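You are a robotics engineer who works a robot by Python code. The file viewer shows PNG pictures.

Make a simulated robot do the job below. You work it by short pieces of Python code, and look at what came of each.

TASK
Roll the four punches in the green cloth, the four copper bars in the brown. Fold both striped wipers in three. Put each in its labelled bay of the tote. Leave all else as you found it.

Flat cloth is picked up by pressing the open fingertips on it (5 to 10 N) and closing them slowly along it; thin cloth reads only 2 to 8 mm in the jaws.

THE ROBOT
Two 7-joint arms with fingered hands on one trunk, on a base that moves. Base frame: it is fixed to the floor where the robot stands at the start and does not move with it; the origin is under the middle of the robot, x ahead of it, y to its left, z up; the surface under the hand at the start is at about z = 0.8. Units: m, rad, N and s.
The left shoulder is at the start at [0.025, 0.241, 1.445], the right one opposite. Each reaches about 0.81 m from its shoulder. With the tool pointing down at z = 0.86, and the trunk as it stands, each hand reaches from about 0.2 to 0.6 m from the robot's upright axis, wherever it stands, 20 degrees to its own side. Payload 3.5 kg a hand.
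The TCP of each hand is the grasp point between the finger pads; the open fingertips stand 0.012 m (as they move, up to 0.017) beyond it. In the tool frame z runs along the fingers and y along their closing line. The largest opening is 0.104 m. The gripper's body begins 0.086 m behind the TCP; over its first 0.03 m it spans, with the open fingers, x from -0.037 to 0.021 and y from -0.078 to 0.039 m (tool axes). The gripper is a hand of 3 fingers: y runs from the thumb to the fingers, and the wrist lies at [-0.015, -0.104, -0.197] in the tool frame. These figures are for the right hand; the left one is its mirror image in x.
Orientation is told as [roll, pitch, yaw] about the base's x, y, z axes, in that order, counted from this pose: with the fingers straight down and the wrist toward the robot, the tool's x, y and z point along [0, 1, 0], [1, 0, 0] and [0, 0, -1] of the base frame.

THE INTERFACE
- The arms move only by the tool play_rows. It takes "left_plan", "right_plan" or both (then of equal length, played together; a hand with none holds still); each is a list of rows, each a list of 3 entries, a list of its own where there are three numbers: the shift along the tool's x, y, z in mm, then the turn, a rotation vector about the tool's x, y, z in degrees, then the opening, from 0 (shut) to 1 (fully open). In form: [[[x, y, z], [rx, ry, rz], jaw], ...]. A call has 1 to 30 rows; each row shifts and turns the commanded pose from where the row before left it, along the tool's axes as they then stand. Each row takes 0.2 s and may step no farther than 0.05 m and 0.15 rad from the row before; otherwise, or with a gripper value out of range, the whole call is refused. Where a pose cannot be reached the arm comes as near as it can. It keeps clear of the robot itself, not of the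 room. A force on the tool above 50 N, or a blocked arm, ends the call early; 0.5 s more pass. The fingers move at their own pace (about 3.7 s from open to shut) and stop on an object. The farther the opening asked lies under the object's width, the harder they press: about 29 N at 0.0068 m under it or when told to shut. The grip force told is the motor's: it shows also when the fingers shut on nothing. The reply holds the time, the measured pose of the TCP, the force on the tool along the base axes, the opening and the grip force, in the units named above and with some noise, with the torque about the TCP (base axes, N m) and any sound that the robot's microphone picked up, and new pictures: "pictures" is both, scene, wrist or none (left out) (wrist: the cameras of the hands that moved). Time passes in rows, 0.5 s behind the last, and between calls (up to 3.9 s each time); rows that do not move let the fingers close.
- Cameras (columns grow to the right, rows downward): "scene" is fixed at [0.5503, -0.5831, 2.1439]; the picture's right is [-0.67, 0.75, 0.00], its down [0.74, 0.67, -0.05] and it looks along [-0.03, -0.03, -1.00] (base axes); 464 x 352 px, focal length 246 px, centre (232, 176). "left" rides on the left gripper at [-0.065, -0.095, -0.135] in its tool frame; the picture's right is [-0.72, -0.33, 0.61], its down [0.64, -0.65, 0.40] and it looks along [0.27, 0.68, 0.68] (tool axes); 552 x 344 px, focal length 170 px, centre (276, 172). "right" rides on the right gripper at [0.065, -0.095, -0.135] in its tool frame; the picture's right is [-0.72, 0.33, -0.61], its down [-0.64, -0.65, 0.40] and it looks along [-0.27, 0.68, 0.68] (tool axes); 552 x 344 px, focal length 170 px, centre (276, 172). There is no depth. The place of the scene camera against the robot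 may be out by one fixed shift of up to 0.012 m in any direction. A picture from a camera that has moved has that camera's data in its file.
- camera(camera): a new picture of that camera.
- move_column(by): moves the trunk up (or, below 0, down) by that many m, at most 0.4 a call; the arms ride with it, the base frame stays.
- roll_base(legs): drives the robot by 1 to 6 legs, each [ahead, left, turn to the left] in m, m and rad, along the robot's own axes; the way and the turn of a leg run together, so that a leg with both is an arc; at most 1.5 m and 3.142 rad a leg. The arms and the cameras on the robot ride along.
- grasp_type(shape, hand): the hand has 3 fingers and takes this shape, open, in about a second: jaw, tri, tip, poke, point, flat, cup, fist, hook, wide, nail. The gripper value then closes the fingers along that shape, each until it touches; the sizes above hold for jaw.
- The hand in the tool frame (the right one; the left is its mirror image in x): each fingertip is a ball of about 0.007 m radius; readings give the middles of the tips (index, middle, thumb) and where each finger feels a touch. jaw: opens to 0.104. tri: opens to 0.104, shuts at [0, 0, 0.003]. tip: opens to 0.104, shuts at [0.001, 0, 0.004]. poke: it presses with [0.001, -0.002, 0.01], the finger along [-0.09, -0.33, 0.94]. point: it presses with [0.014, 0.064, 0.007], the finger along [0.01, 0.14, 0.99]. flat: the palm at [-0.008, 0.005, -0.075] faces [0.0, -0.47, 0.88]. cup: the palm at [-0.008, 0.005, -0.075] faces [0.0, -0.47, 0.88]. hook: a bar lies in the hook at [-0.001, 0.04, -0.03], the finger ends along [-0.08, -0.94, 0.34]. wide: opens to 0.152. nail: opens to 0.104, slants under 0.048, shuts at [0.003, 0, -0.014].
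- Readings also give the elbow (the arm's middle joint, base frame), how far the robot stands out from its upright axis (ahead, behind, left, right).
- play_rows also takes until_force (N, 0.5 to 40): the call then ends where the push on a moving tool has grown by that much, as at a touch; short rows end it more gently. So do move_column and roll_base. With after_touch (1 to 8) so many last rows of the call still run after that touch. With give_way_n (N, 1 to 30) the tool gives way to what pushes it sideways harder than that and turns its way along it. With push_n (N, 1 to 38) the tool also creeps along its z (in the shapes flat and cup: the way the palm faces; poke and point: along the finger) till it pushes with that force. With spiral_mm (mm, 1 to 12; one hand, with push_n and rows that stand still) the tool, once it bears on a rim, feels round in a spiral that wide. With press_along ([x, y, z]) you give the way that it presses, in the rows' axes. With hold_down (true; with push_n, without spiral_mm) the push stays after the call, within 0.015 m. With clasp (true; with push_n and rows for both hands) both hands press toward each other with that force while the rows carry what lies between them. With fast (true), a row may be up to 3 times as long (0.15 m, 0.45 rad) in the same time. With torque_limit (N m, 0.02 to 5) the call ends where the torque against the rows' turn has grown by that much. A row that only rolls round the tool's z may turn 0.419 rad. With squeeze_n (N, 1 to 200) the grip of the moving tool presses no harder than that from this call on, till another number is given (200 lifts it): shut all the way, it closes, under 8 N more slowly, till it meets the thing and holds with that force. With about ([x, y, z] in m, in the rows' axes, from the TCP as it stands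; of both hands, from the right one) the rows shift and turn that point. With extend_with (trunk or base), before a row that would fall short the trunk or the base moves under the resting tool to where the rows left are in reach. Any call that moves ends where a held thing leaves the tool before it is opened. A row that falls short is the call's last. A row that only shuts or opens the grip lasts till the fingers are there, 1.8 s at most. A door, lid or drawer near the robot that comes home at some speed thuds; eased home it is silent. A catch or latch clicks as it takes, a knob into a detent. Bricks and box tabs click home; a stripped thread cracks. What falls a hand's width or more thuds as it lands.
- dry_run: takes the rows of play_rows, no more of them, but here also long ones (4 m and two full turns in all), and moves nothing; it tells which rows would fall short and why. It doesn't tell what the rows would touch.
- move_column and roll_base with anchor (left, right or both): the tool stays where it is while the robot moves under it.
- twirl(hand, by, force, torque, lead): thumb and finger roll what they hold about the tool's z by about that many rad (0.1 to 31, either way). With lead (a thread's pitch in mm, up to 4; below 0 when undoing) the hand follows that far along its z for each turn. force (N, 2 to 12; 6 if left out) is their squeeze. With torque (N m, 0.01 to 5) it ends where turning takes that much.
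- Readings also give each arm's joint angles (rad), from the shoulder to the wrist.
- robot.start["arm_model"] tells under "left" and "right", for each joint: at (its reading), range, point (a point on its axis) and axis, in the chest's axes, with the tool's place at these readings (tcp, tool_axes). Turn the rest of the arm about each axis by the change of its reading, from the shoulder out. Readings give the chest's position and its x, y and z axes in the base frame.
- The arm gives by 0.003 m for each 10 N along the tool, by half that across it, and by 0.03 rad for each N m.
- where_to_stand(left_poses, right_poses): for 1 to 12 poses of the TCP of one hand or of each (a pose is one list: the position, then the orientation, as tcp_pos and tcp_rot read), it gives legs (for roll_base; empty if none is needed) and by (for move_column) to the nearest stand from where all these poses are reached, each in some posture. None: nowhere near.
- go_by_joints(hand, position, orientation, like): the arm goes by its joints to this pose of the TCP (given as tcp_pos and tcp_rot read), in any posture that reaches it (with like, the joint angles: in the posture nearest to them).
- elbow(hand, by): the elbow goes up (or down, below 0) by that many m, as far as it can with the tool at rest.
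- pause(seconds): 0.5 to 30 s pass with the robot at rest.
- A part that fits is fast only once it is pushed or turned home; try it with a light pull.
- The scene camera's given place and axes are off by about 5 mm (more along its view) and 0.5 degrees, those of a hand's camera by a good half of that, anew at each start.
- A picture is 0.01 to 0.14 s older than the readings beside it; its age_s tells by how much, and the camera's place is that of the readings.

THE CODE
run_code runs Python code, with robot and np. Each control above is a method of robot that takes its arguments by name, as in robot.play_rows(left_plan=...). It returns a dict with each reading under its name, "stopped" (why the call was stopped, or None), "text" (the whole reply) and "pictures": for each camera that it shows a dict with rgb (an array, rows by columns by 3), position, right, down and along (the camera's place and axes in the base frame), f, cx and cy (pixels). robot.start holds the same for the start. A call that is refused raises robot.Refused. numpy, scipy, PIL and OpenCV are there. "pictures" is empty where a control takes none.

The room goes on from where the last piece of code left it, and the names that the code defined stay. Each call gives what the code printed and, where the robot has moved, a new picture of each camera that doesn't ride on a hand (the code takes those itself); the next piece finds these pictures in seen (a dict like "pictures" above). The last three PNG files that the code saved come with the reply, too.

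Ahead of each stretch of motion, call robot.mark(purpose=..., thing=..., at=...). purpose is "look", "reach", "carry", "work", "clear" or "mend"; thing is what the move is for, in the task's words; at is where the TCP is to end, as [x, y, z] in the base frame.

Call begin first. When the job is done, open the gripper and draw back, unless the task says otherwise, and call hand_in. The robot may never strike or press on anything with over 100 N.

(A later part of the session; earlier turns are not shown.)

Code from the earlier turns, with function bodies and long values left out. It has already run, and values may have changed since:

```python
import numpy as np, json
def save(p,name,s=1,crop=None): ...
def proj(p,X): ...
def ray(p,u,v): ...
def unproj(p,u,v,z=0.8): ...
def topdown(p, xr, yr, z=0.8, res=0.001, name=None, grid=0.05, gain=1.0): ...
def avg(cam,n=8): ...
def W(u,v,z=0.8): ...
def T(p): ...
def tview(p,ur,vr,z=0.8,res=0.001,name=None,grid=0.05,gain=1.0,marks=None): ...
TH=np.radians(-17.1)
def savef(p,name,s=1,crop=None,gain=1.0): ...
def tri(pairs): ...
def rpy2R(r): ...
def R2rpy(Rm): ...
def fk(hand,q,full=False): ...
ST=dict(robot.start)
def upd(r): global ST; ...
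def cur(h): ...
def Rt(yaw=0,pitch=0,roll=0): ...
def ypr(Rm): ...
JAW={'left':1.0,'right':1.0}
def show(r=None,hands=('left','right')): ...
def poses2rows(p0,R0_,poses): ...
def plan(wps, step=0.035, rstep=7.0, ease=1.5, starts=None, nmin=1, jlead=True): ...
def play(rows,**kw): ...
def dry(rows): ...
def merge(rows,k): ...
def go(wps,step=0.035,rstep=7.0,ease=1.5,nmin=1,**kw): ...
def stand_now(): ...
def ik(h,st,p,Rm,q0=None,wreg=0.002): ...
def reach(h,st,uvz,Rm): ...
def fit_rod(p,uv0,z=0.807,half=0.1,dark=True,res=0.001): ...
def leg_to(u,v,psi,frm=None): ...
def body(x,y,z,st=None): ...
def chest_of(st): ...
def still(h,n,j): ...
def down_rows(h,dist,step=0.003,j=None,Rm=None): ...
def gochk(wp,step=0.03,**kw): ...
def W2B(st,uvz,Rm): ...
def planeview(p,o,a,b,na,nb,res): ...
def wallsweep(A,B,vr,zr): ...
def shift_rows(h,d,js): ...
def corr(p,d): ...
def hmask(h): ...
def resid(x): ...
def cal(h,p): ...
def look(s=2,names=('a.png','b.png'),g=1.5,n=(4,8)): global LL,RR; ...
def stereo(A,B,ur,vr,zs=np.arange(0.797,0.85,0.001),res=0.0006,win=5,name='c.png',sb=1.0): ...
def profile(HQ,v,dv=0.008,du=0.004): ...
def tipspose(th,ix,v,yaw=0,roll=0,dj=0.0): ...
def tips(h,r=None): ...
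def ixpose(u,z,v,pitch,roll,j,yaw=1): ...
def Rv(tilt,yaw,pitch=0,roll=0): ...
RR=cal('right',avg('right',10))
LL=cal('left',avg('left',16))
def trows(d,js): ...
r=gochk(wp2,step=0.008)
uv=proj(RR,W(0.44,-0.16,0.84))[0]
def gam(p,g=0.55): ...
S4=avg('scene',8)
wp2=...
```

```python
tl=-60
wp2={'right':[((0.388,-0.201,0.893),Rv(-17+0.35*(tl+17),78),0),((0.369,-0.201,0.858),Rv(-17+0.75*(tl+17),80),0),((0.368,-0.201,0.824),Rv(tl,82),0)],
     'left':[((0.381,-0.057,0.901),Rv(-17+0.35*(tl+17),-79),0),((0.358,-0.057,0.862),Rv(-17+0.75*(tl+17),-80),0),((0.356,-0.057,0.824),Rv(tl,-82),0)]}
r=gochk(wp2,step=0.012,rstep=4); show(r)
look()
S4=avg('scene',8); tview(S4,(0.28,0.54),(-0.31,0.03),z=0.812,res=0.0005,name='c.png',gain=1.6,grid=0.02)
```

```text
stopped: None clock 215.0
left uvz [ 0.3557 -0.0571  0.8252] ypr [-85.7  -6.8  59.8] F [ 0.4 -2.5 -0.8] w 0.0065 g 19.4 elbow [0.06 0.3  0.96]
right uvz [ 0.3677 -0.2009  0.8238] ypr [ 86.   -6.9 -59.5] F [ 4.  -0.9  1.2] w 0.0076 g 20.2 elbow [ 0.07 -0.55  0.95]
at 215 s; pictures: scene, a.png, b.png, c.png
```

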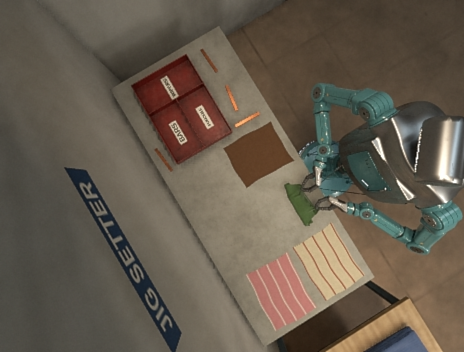

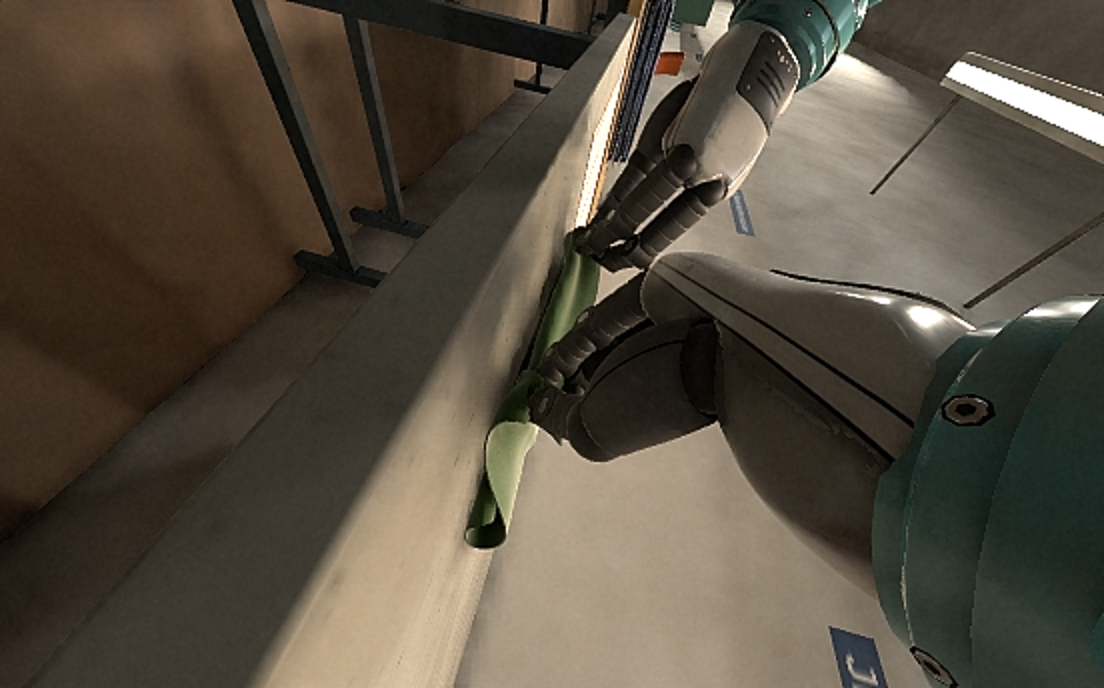

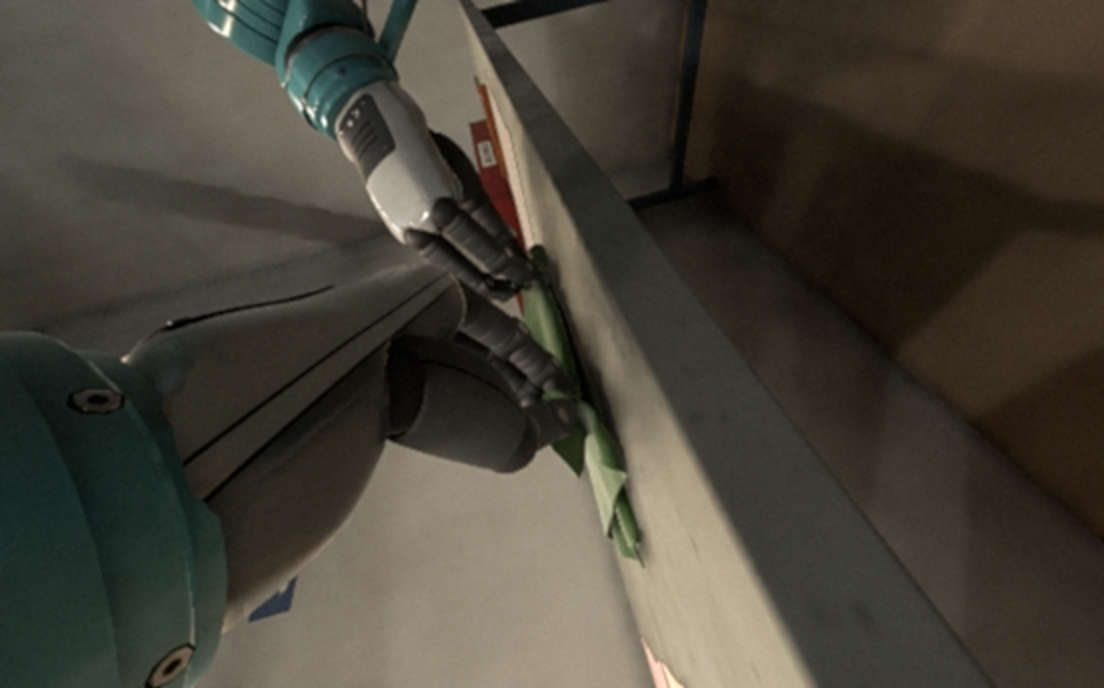

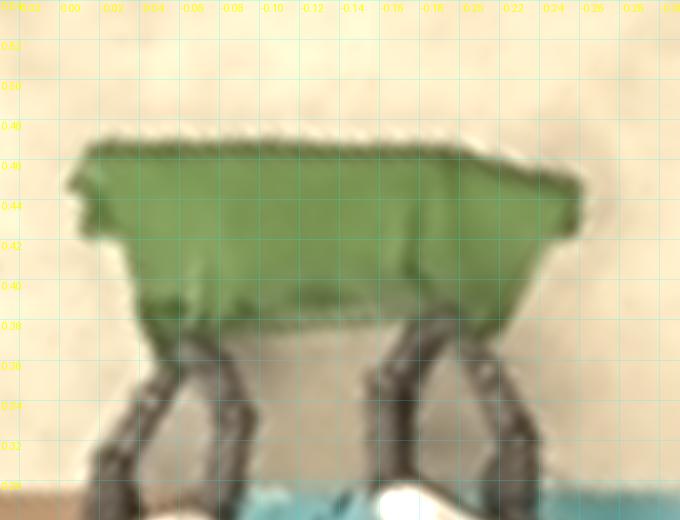

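```python
import inspect
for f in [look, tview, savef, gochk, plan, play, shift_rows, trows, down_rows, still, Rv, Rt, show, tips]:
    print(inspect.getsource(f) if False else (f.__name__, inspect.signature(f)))
look()
print(cur('left'), cur('right'))
```

```text
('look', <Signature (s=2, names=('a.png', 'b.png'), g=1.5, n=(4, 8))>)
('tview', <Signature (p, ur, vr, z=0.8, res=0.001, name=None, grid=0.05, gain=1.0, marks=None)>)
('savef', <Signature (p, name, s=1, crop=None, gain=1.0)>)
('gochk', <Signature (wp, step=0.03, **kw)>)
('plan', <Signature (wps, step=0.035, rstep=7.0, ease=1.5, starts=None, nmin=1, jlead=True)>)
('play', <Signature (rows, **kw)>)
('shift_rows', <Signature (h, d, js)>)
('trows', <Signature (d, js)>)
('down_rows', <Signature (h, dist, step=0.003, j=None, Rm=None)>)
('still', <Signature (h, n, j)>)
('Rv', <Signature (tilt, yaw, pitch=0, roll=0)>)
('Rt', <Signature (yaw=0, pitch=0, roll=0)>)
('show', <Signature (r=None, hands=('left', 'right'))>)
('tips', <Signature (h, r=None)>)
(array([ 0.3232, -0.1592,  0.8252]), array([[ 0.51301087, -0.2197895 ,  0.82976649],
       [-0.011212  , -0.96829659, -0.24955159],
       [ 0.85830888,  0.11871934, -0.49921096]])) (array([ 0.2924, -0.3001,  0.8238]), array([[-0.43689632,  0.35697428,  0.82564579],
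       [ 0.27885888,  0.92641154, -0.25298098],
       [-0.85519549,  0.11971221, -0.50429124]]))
at 215 s; pictures: a.png, b.png
```

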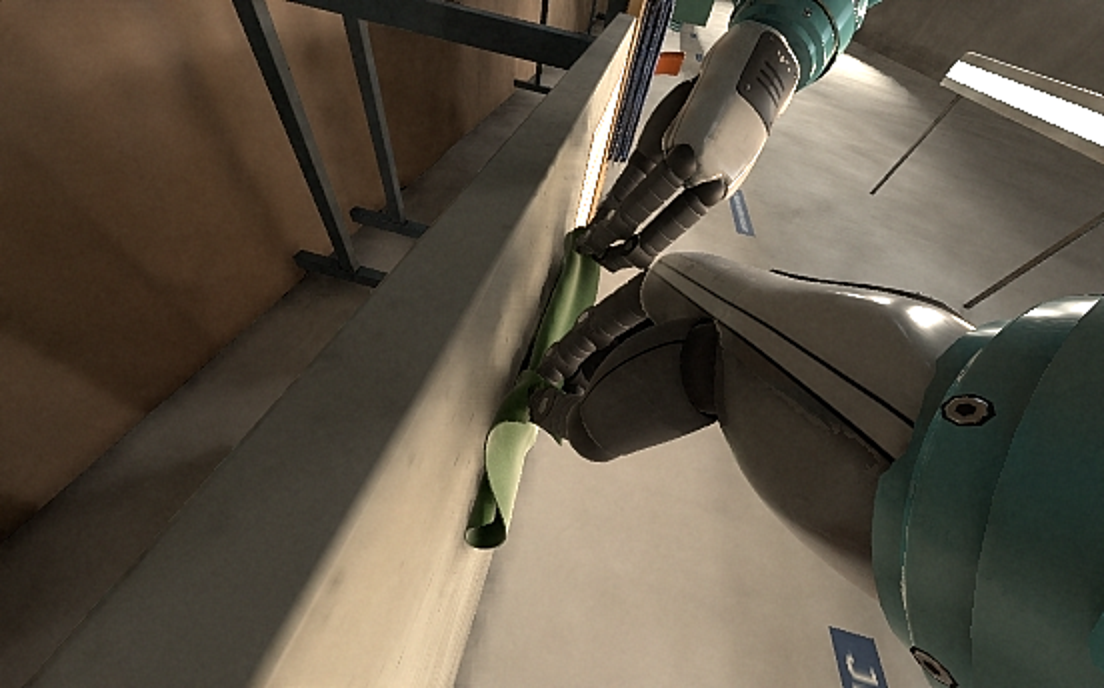

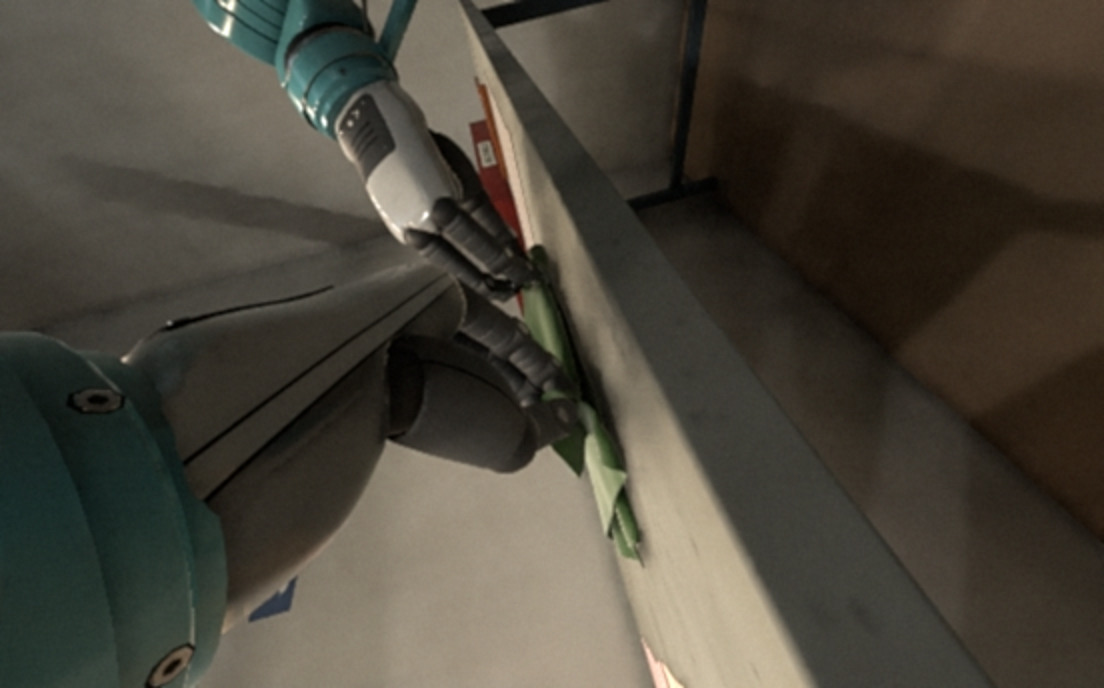

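```python
S=avg('scene',8)
tview(S,(0.25,0.65),(-0.35,0.1),z=0.82,res=0.0005,name='s.png')
savef(RR,'a.png',s=5,crop=(200,90,360,290),gain=1.6)
savef(LL,'b.png',s=5,crop=(220,100,360,300),gain=1.6)
print(ST.keys() if isinstance(ST,dict) else ST)
```

```text
dict_keys(['stopped', 'text', 'clock', 'left_tcp_pos', 'left_tcp_rot', 'left_contact_force', 'left_ft_torque', 'left_gripper_width', 'left_grip_force', 'left_shape', 'left_fingertips', 'left_joint angles', 'left_elbow', 'right_tcp_pos', 'right_tcp_rot', 'right_contact_force', 'right_ft_torque', 'right_gripper_width', 'right_grip_force', 'right_shape', 'right_fingertips', 'right_joint angles', 'right_elbow', 'trunk travel left (down, up)', 'robot x, y, heading', 'stands out', 'chest position', 'chest axes', 'pictures', 'arm_model', "left joints allow a turn about the tool's z of", "right joints allow a turn about the tool's z of", 'stopped in row 7 (right hand)', 'left_mean force', 'right_mean force', 'right_touch', 'stopped in row 6 (right hand)', 'stopped in row 4 (right hand)', 'stopped in row 5 (right hand)', 'stopped in row 3 (right hand)', 'stopped in row 8 (right hand)', 'cut short', 'stopped in row 11 (right hand)', 'left_touch', 'stopped in row 5 (left hand)'])
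at 215 s; pictures: s.png, a.png, b.png
```

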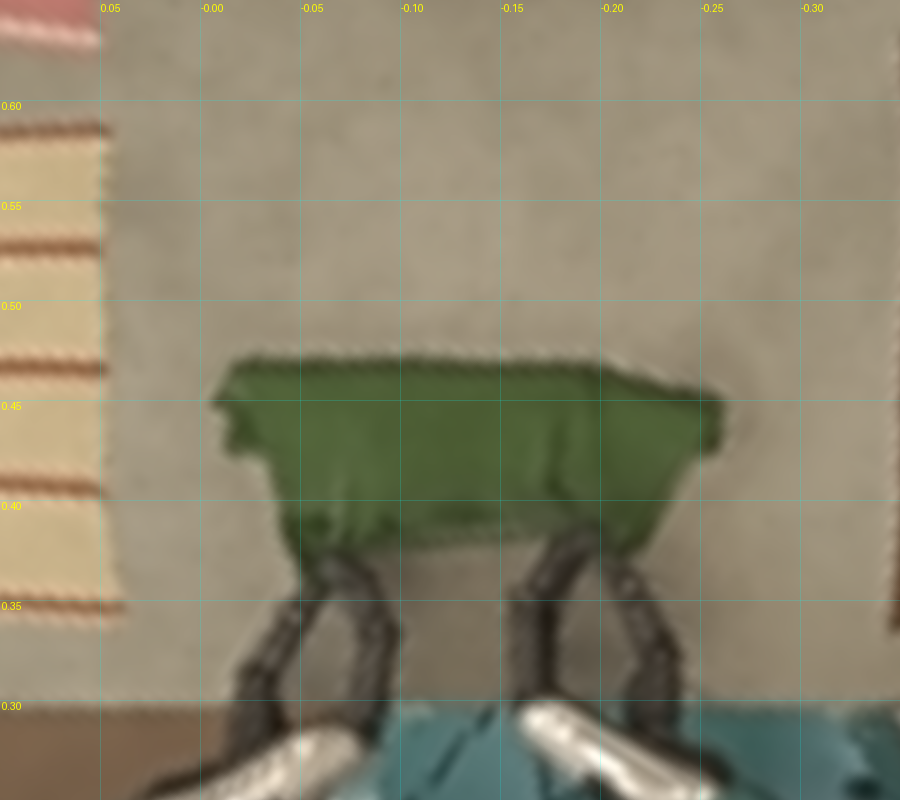

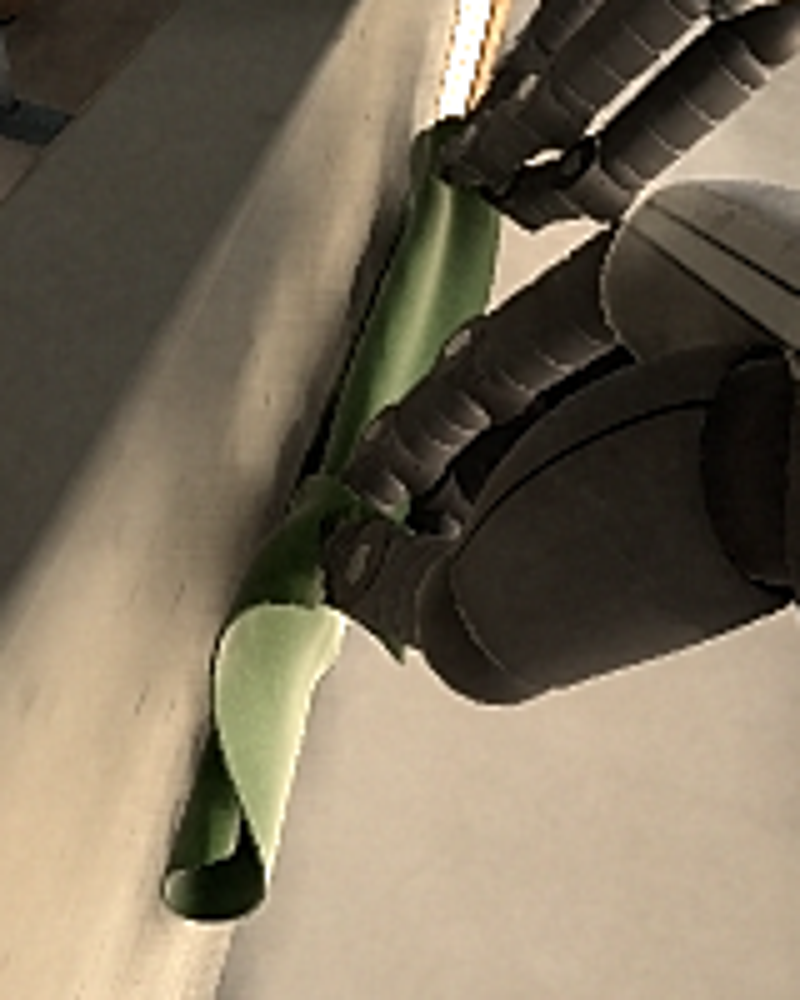

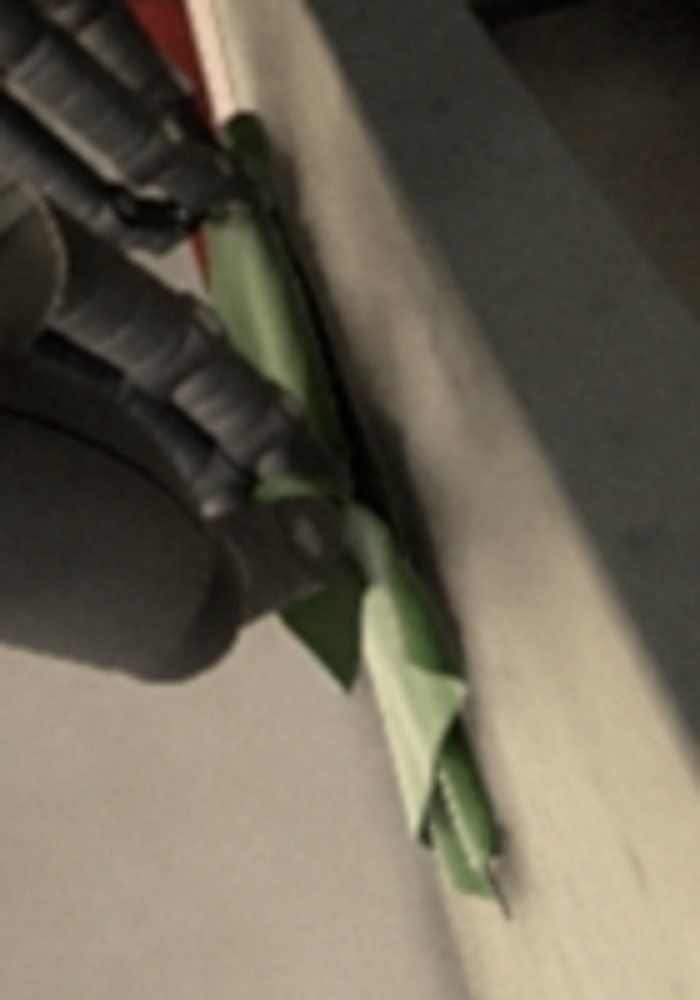

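```python
print(JAW)
wp={'left':[((0.3545,-0.054,0.8235),None,0.10),((0.349,-0.050,0.8235),None,0.2),((0.335,-0.045,0.826),None,0.3),((0.318,-0.04,0.84),None,0.38)],
    'right':[((0.3665,-0.204,0.8225),None,0.10),((0.361,-0.208,0.8225),None,0.2),((0.345,-0.213,0.825),None,0.3),((0.322,-0.218,0.84),None,0.38)]}
rows,poses=plan(wp,step=0.006,nmin=1)
print(len(rows['left']), [ (np.round(r[0],1).tolist(),round(r[2],2)) for r in rows['left']])
print(dry(rows))
```

```text
{'left': 0.0, 'right': 0.0}
11 [([-0.9, -1.7, 0.2], 0.05), ([-1.8, -4.4, -2.9], 0.16), ([-2.0, -2.9, -4.3], 0.22), ([-1.6, -2.1, -4.6], 0.25), ([-1.2, -1.7, -4.6], 0.28), ([-0.7, -1.5, -4.5], 0.31), ([0.1, -1.3, -4.6], 0.33), ([0.8, -1.0, -4.6], 0.34), ([1.3, -0.8, -4.4], 0.36), ([1.8, -0.5, -4.3], 0.37), ([0.7, -0.1, -1.4], 0.38)]
{'stopped': None, 'text': 'every row is in reach\nleft fingertips at the last pose, as now bent (base frame): [[0.29, -0.145, 0.835], [0.298, -0.141, 0.849], [0.291, -0.132, 0.839]]\nright fingertips at the last pose, as now bent (base frame): [[0.249, -0.291, 0.835], [0.254, -0.299, 0.849], [0.242, -0.303, 0.84]]', 'every row is in reach': '', 'left fingertips at the last pose, as now bent (base frame)': [[0.29, -0.145, 0.835], [0.298, -0.141, 0.849], [0.291, -0.132, 0.839]], 'right fingertips at the last pose, as now bent (base frame)': [[0.249, -0.291, 0.835], [0.254, -0.299, 0.849], [0.242, -0.303, 0.84]], 'pictures': {}}
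at 215 s; pictures: scene
```

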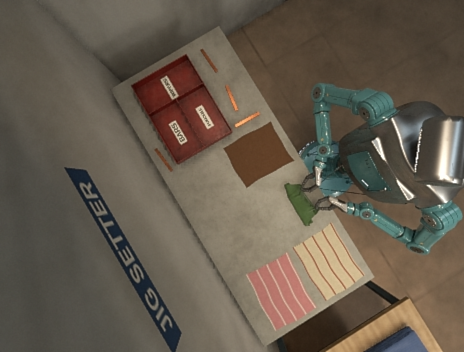

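```python
robot.mark(purpose='clear',thing='green cloth',at=list(W(0.32,-0.04,0.84)))
def pathrows(wps):
    # one row per waypoint
    out={}
    for h,L in wps.items():
        p,R=cur(h); rows=[]
        from scipy.spatial.transform import Rotation as Ro
        for (q,Rq,j) in L:
            q=np.array(W(*q)); Rq=R if Rq is None else Rq
            d=R.T@(q-p)*1000; rv=Ro.from_matrix(R.T@Rq).as_rotvec(degrees=True)
            rows.append([d.tolist(),rv.tolist(),float(j)]); p,R=q,Rq
        out[h]=rows
    return out
L=[(0.3552,-0.056,0.8245,0.06),(0.355,-0.055,0.824,0.12),(0.354,-0.053,0.8235,0.17),(0.351,-0.051,0.8235,0.22),(0.346,-0.049,0.8235,0.27),(0.340,-0.047,0.824,0.31),(0.333,-0.045,0.826,0.35),(0.326,-0.043,0.831,0.38),(0.320,-0.041,0.840,0.41),(0.318,-0.040,0.848,0.43)]
Rr=[(0.3672,-0.202,0.8235,0.06),(0.367,-0.203,0.823,0.12),(0.365,-0.205,0.8225,0.17),(0.361,-0.207,0.8225,0.22),(0.355,-0.209,0.8225,0.27),(0.347,-0.211,0.823,0.31),(0.338,-0.213,0.825,0.35),(0.329,-0.215,0.830,0.38),(0.322,-0.217,0.840,0.41),(0.319,-0.218,0.848,0.43)]
rows=pathrows({'left':[(x[:3],None,x[3]) for x in L],'right':[(x[:3],None,x[3]) for x in Rr]})
print(dry(rows)['text'][:60])
r=play(rows); show(r)
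print(JAW)
look()
S=avg('scene',8)
tview(S,(0.25,0.65),(-0.35,0.1),z=0.82,res=0.0005,name='s.png')
```

```text
every row is in reach
left fingertips at the last pose, as n
stopped: None clock 217.6
left uvz [ 0.3176 -0.0387  0.8477] ypr [-85.7  -6.7  59.7] F [-0.2 -1.8 -1.8] w 0.0435 g 0.0 elbow [0.03 0.32 0.98]
right uvz [ 0.3189 -0.2191  0.848 ] ypr [ 86.   -6.9 -59.4] F [ 3.3 -2.   1.6] w 0.0432 g 0.1 elbow [ 0.03 -0.58  0.97]
{'left': 0.43, 'right': 0.43}
at 218 s; pictures: scene, a.png, b.png, s.png
```

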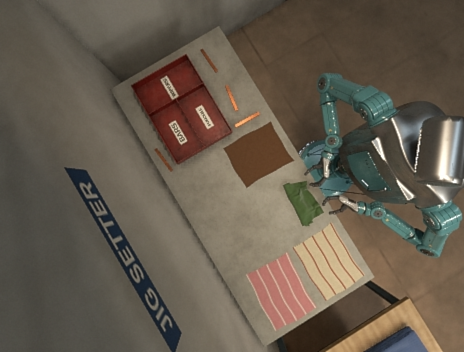

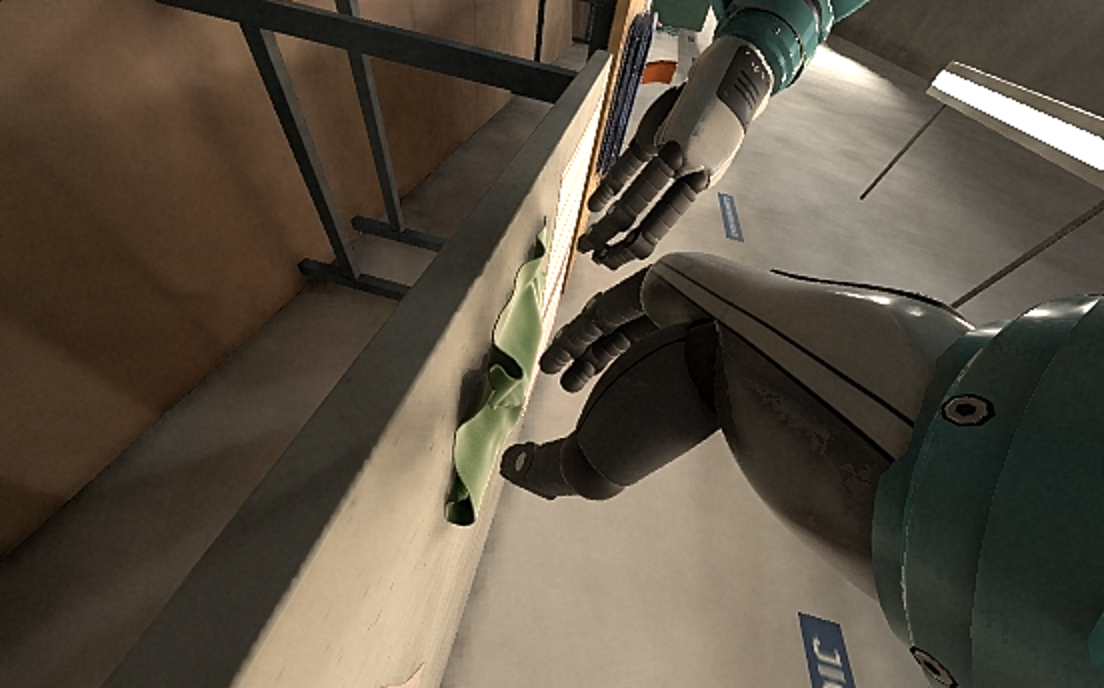

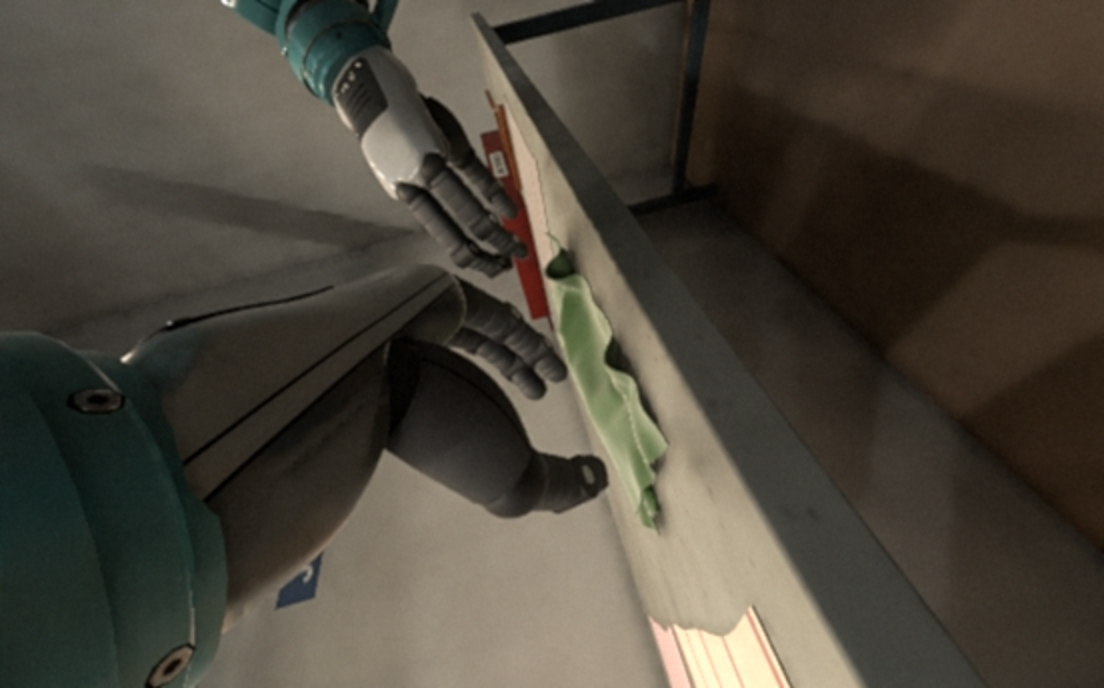

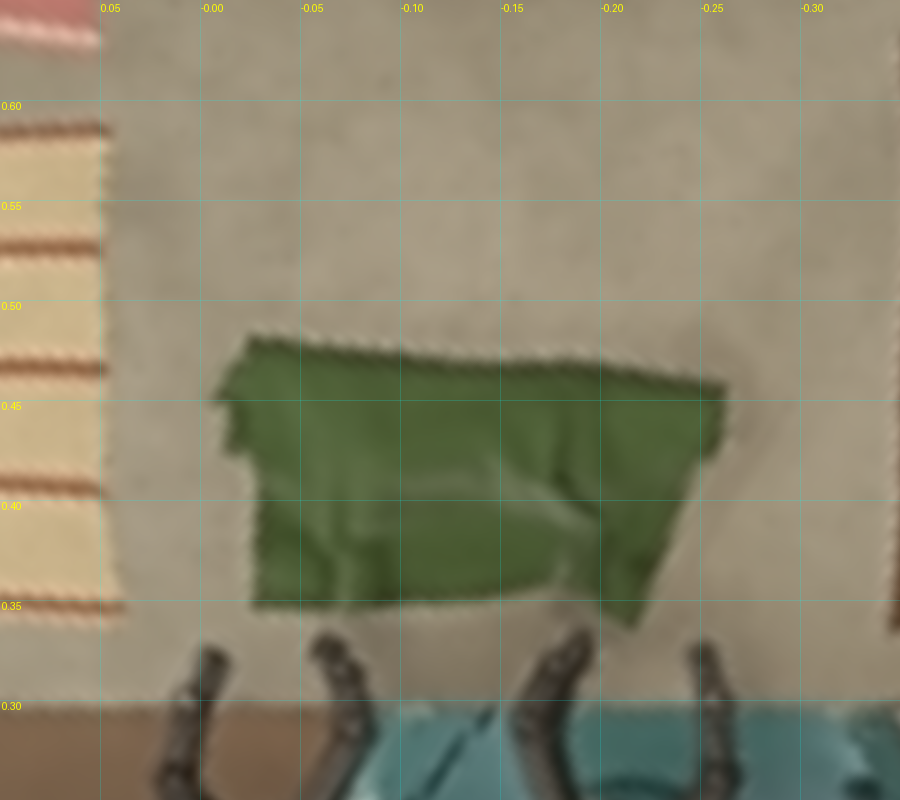

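```python
robot.mark(purpose='reach',thing='green roll',at=list(W(0.44,-0.028,0.87)))
wp={'left':[((0.355,-0.030,0.885),Rv(-30,-50),0.6),((0.438,-0.026,0.875),Rt(0,0,0),0.75)],
    'right':[((0.355,-0.226,0.885),Rv(-30,50),0.6),((0.430,-0.230,0.875),Rt(0,0,0),0.70)]}
r=gochk(wp,step=0.03,rstep=8)
show(r)
look()
tview(LL,(0.30,0.52),(-0.28,0.04),z=0.812,res=0.0004,name='c.png',gain=1.4)
```

```text
Traceback (most recent call last):
  File "code80", line 4, in <module>
    r=gochk(wp,step=0.03,rstep=8)
  File "code19", line 4, in gochk
    if not t.startswith('every'): raise RuntimeError(t)
                                  ^^^^^^^^^^^^^^^^^^^^^
RuntimeError: left hand would fall short: row 4, 5 (row 4: joint 4 at its end (1 is at the shoulder); short by 0.004 m and 0.052 rad; another posture of the arm reaches the last pose; with extend_with the robot looks for a place from which the rows are in reach)
right hand would fall short: row 6 (row 6: joint 4 at its end (1 is at the shoulder); short by 0.008 m and 0.14 rad; another posture of the arm reaches the last pose; with extend_with the robot looks for a place from which the rows are in reach)
left fingertips at the last pose, as now bent (base frame): [[0.437, -0.169, 0.871], [0.442, -0.153, 0.871], [0.382, -0.146, 0.872]]
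right fingertips at the last pose, as now bent (base frame): [[0.373, -0.348, 0.872], [0.368, -0.365, 0.872], [0.315, -0.337, 0.872]]
at 218 s; pictures: scene
```

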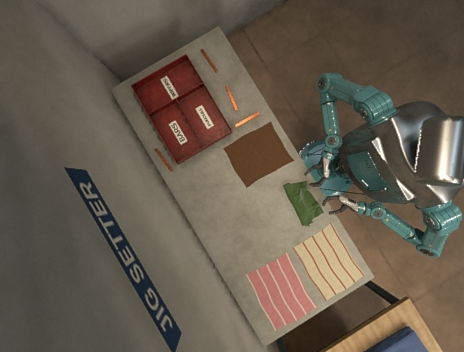

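```python
wp={'left':[((0.385,-0.032,0.868),Rv(-42,-62),0.58),((0.438,-0.026,0.868),Rt(0,0,0),0.75)],
    'right':[((0.385,-0.225,0.868),Rv(-42,62),0.58),((0.430,-0.230,0.868),Rt(0,0,0),0.70)]}
r=gochk(wp,step=0.03,rstep=8)
show(r)
look()
tview(LL,(0.30,0.52),(-0.28,0.04),z=0.812,res=0.0004,name='c.png',gain=1.4)
```

```text
stopped: None clock 221.0
left uvz [ 0.438  -0.0265  0.8682] ypr [ 0.   0.1 -0.2] F [-1.2  0.4 -0.2] w 0.0778 g 0.1 elbow [0.17 0.15 0.91]
right uvz [ 0.4299 -0.2287  0.8682] ypr [ 0.1 -0.2  0.2] F [0.1 0.9 0.4] w 0.0726 g 0.1 elbow [ 0.16 -0.42  0.92]
at 221 s; pictures: scene, a.png, b.png, c.png
```

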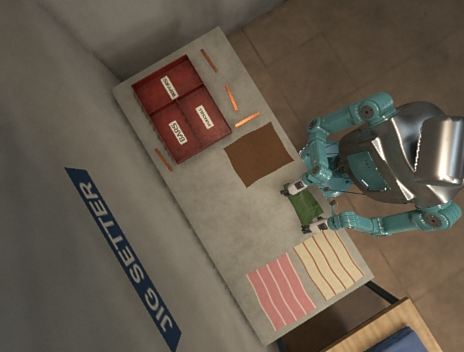

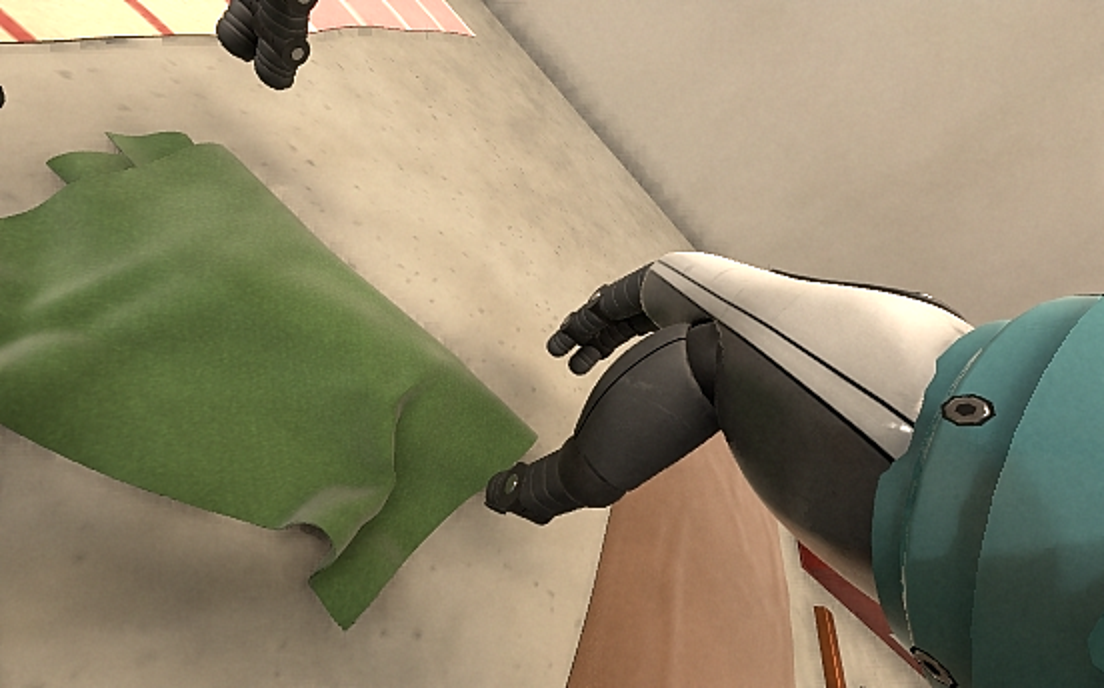

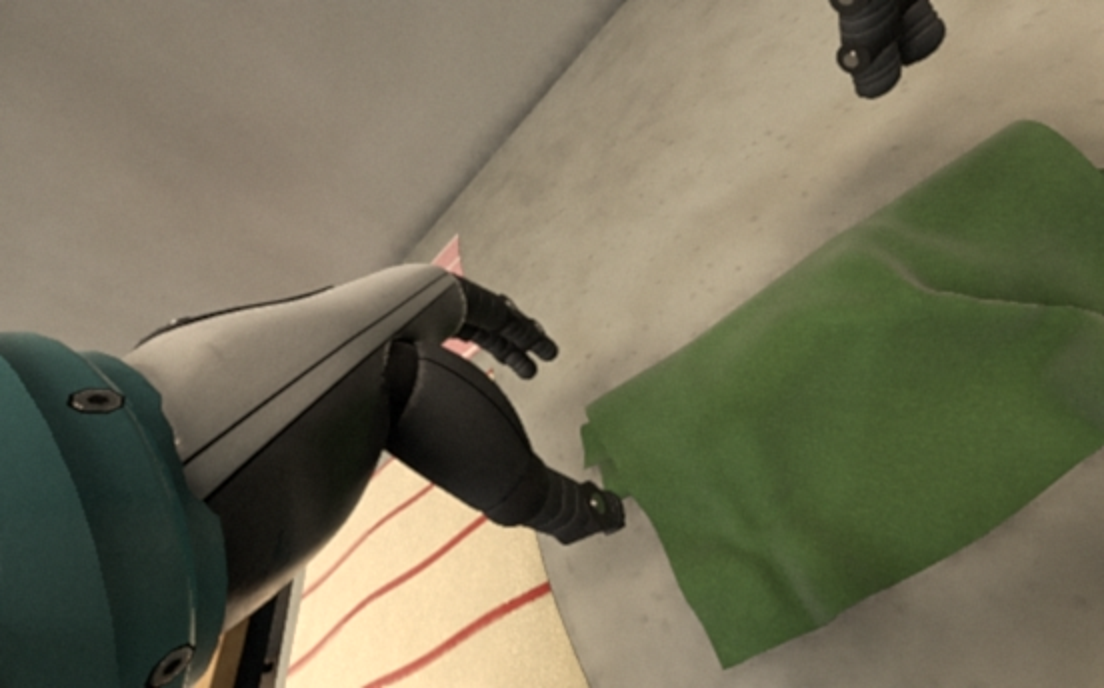

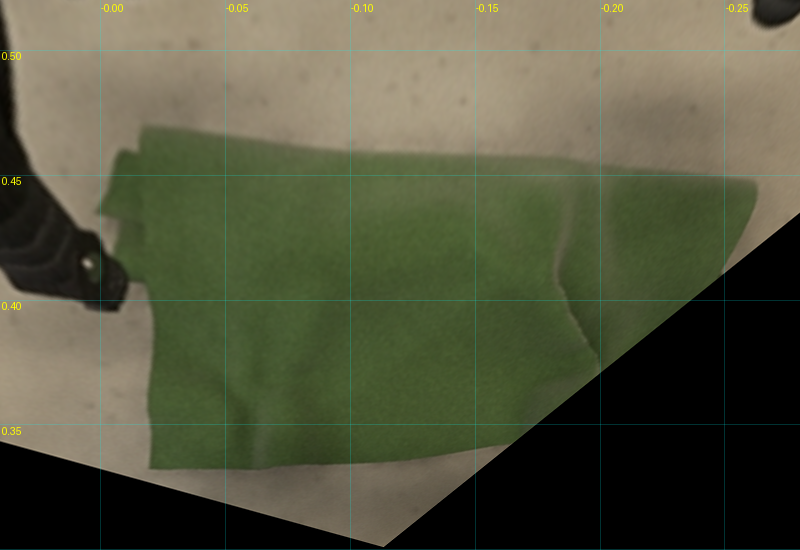

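```python
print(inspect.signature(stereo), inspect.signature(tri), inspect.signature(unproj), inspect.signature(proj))
import cv2
from PIL import Image
def hmap(A,B,ur,vr,zs=np.arange(0.798,0.85,0.001),res=0.001,win=15):
    us=np.arange(ur[1],ur[0],-res); vs=np.arange(vr[1],vr[0],-res)
    U,V=np.meshgrid(us,vs,indexing='ij')
    c,s=np.cos(TH if abs(TH)<1 else np.radians(TH)),np.sin(TH if abs(TH)<1 else np.radians(TH))
    X=c*U-s*V; Y=s*U+c*V
    def samp(p,z):
        d=np.stack([X-p['position'][0],Y-p['position'][1],np.full_like(X,z)-p['position'][2]],-1)
        a=d@np.array(p['along']); x=p['cx']+p['f']*(d@np.array(p['right']))/a; y=p['cy']+p['f']*(d@np.array(p['down']))/a
        g=np.log(np.asarray(p['rgb'],np.float32).mean(-1)+5)
        im=cv2.remap(g,(x-0.5).astype(np.float32),(y-0.5).astype(np.float32),cv2.INTER_LINEAR,borderValue=0)
        im=cv2.GaussianBlur(im,(0,0),1.0)
        return im-cv2.GaussianBlur(im,(0,0),4)
    sc=[]
    for z in zs:
        a=samp(A,z); b=samp(B,z)
        f=lambda x: cv2.GaussianBlur(x,(0,0),win/3)
        sc.append(f(a*b)/np.sqrt(f(a*a)*f(b*b)+1e-12))
    sc=np.array(sc); return us,vs,zs[sc.argmax(0)],sc.max(0)
print(W(1,0,0))
us,vs,H,Q=hmap(LL,RR,(0.33,0.48),(-0.24,-0.02),win=21)
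for v in (-0.06,-0.08,-0.1,-0.12,-0.14,-0.16,-0.18,-0.2):
    j=np.argmin(abs(vs-v))
    print(v,' '.join('%3d'%round((H[i,j]-0.8)*1000) if Q[i,j]>0.35 else '  .' for i in range(len(us)-1,0,-6)))
print('u    ',' '.join('%3d'%round(us[i]*1000) for i in range(len(us)-1,0,-6)))
tview(RR,(0.30,0.52),(-0.28,0.04),z=0.812,res=0.0004,name='c.png',gain=1.3)
savef(RR,'a.png',s=8,crop=(0,40,150,140),gain=1.3)
```

```text
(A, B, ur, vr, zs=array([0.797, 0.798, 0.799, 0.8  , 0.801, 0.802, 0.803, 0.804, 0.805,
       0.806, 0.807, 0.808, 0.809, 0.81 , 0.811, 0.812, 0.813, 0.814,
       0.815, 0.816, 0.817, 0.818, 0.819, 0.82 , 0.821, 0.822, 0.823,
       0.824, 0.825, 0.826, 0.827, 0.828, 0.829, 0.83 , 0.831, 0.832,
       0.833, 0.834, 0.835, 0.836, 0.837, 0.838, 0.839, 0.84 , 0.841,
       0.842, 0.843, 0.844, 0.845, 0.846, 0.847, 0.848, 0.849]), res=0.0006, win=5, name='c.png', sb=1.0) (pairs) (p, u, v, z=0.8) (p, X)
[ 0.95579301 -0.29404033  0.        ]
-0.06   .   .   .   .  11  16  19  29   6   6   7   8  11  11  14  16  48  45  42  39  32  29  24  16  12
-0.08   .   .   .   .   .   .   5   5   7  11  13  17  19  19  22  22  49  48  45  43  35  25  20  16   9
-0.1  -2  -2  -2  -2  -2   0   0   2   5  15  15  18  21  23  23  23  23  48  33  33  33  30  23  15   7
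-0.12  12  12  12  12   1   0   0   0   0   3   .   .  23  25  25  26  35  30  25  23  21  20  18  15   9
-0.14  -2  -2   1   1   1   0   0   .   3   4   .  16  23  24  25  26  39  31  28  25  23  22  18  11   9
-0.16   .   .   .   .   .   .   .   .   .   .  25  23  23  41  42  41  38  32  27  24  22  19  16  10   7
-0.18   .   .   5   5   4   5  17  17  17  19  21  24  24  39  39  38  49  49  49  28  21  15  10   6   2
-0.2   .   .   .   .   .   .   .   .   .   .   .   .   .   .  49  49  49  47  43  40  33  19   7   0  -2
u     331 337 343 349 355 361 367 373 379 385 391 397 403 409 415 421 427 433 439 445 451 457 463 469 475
at 221 s; pictures: c.png, a.png
```

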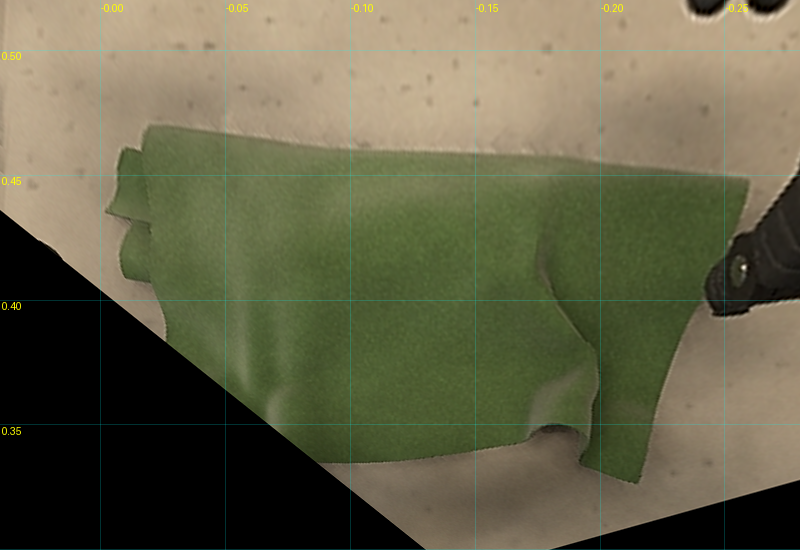

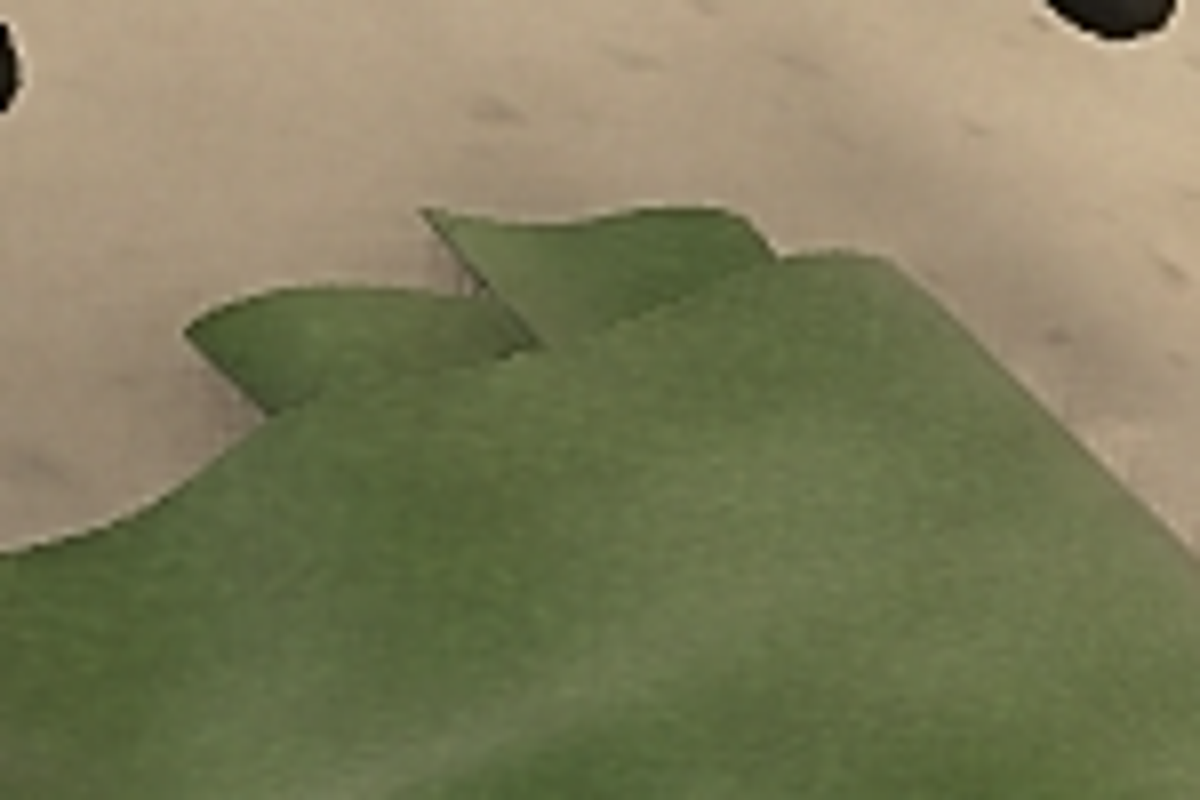

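```python
robot.mark(purpose='reach',thing='green roll',at=list(W(0.435,-0.033,0.8145)))
wp={'left':[((0.436,-0.033,0.8145),Rt(0,0,0),0.75)],
    'right':[((0.428,-0.222,0.8145),Rt(0,0,0),0.70)]}
r=gochk(wp,step=0.012,until_force=6)
show(r)
n=13
rows={'left':[[[0,-0.4,0],[0,0,0],max(0,0.75-0.0625*(i+1))] for i in range(n)],
      'right':[[[0,0,0],[0,0,0],max(0,0.70-0.0585*(i+1))] for i in range(n)]}
rows['left']+=still('left',3,0.0); rows['right']+=still('right',3,0.0)
r=play(rows,squeeze_n=28); show(r)
look()
```

```text
stopped: None clock 223.9
left uvz [ 0.4364 -0.0326  0.8141] ypr [-0.2  0.  -0.2] F [-0.5  0.6 -0.4] w 0.0778 g 0.2 elbow [0.14 0.16 0.91]
right uvz [ 0.4275 -0.2224  0.8142] ypr [ 0.2  0.1 -0.3] F [0.5 0.7 1.3] w 0.0726 g 0.1 elbow [ 0.14 -0.42  0.91]
stopped: None clock 229.2
left uvz [ 0.4314 -0.0333  0.8153] ypr [-0.1  0.  -0.2] F [-0.4 -0.2  1.1] w 0.0027 g 27.9 elbow [0.14 0.16 0.91]
right uvz [ 0.428  -0.2226  0.8152] ypr [ 0.2  0.  -0.3] F [0.3 1.2 3.6] w 0.0035 g 27.8 elbow [ 0.14 -0.42  0.91]
at 230 s; pictures: scene, a.png, b.png
```

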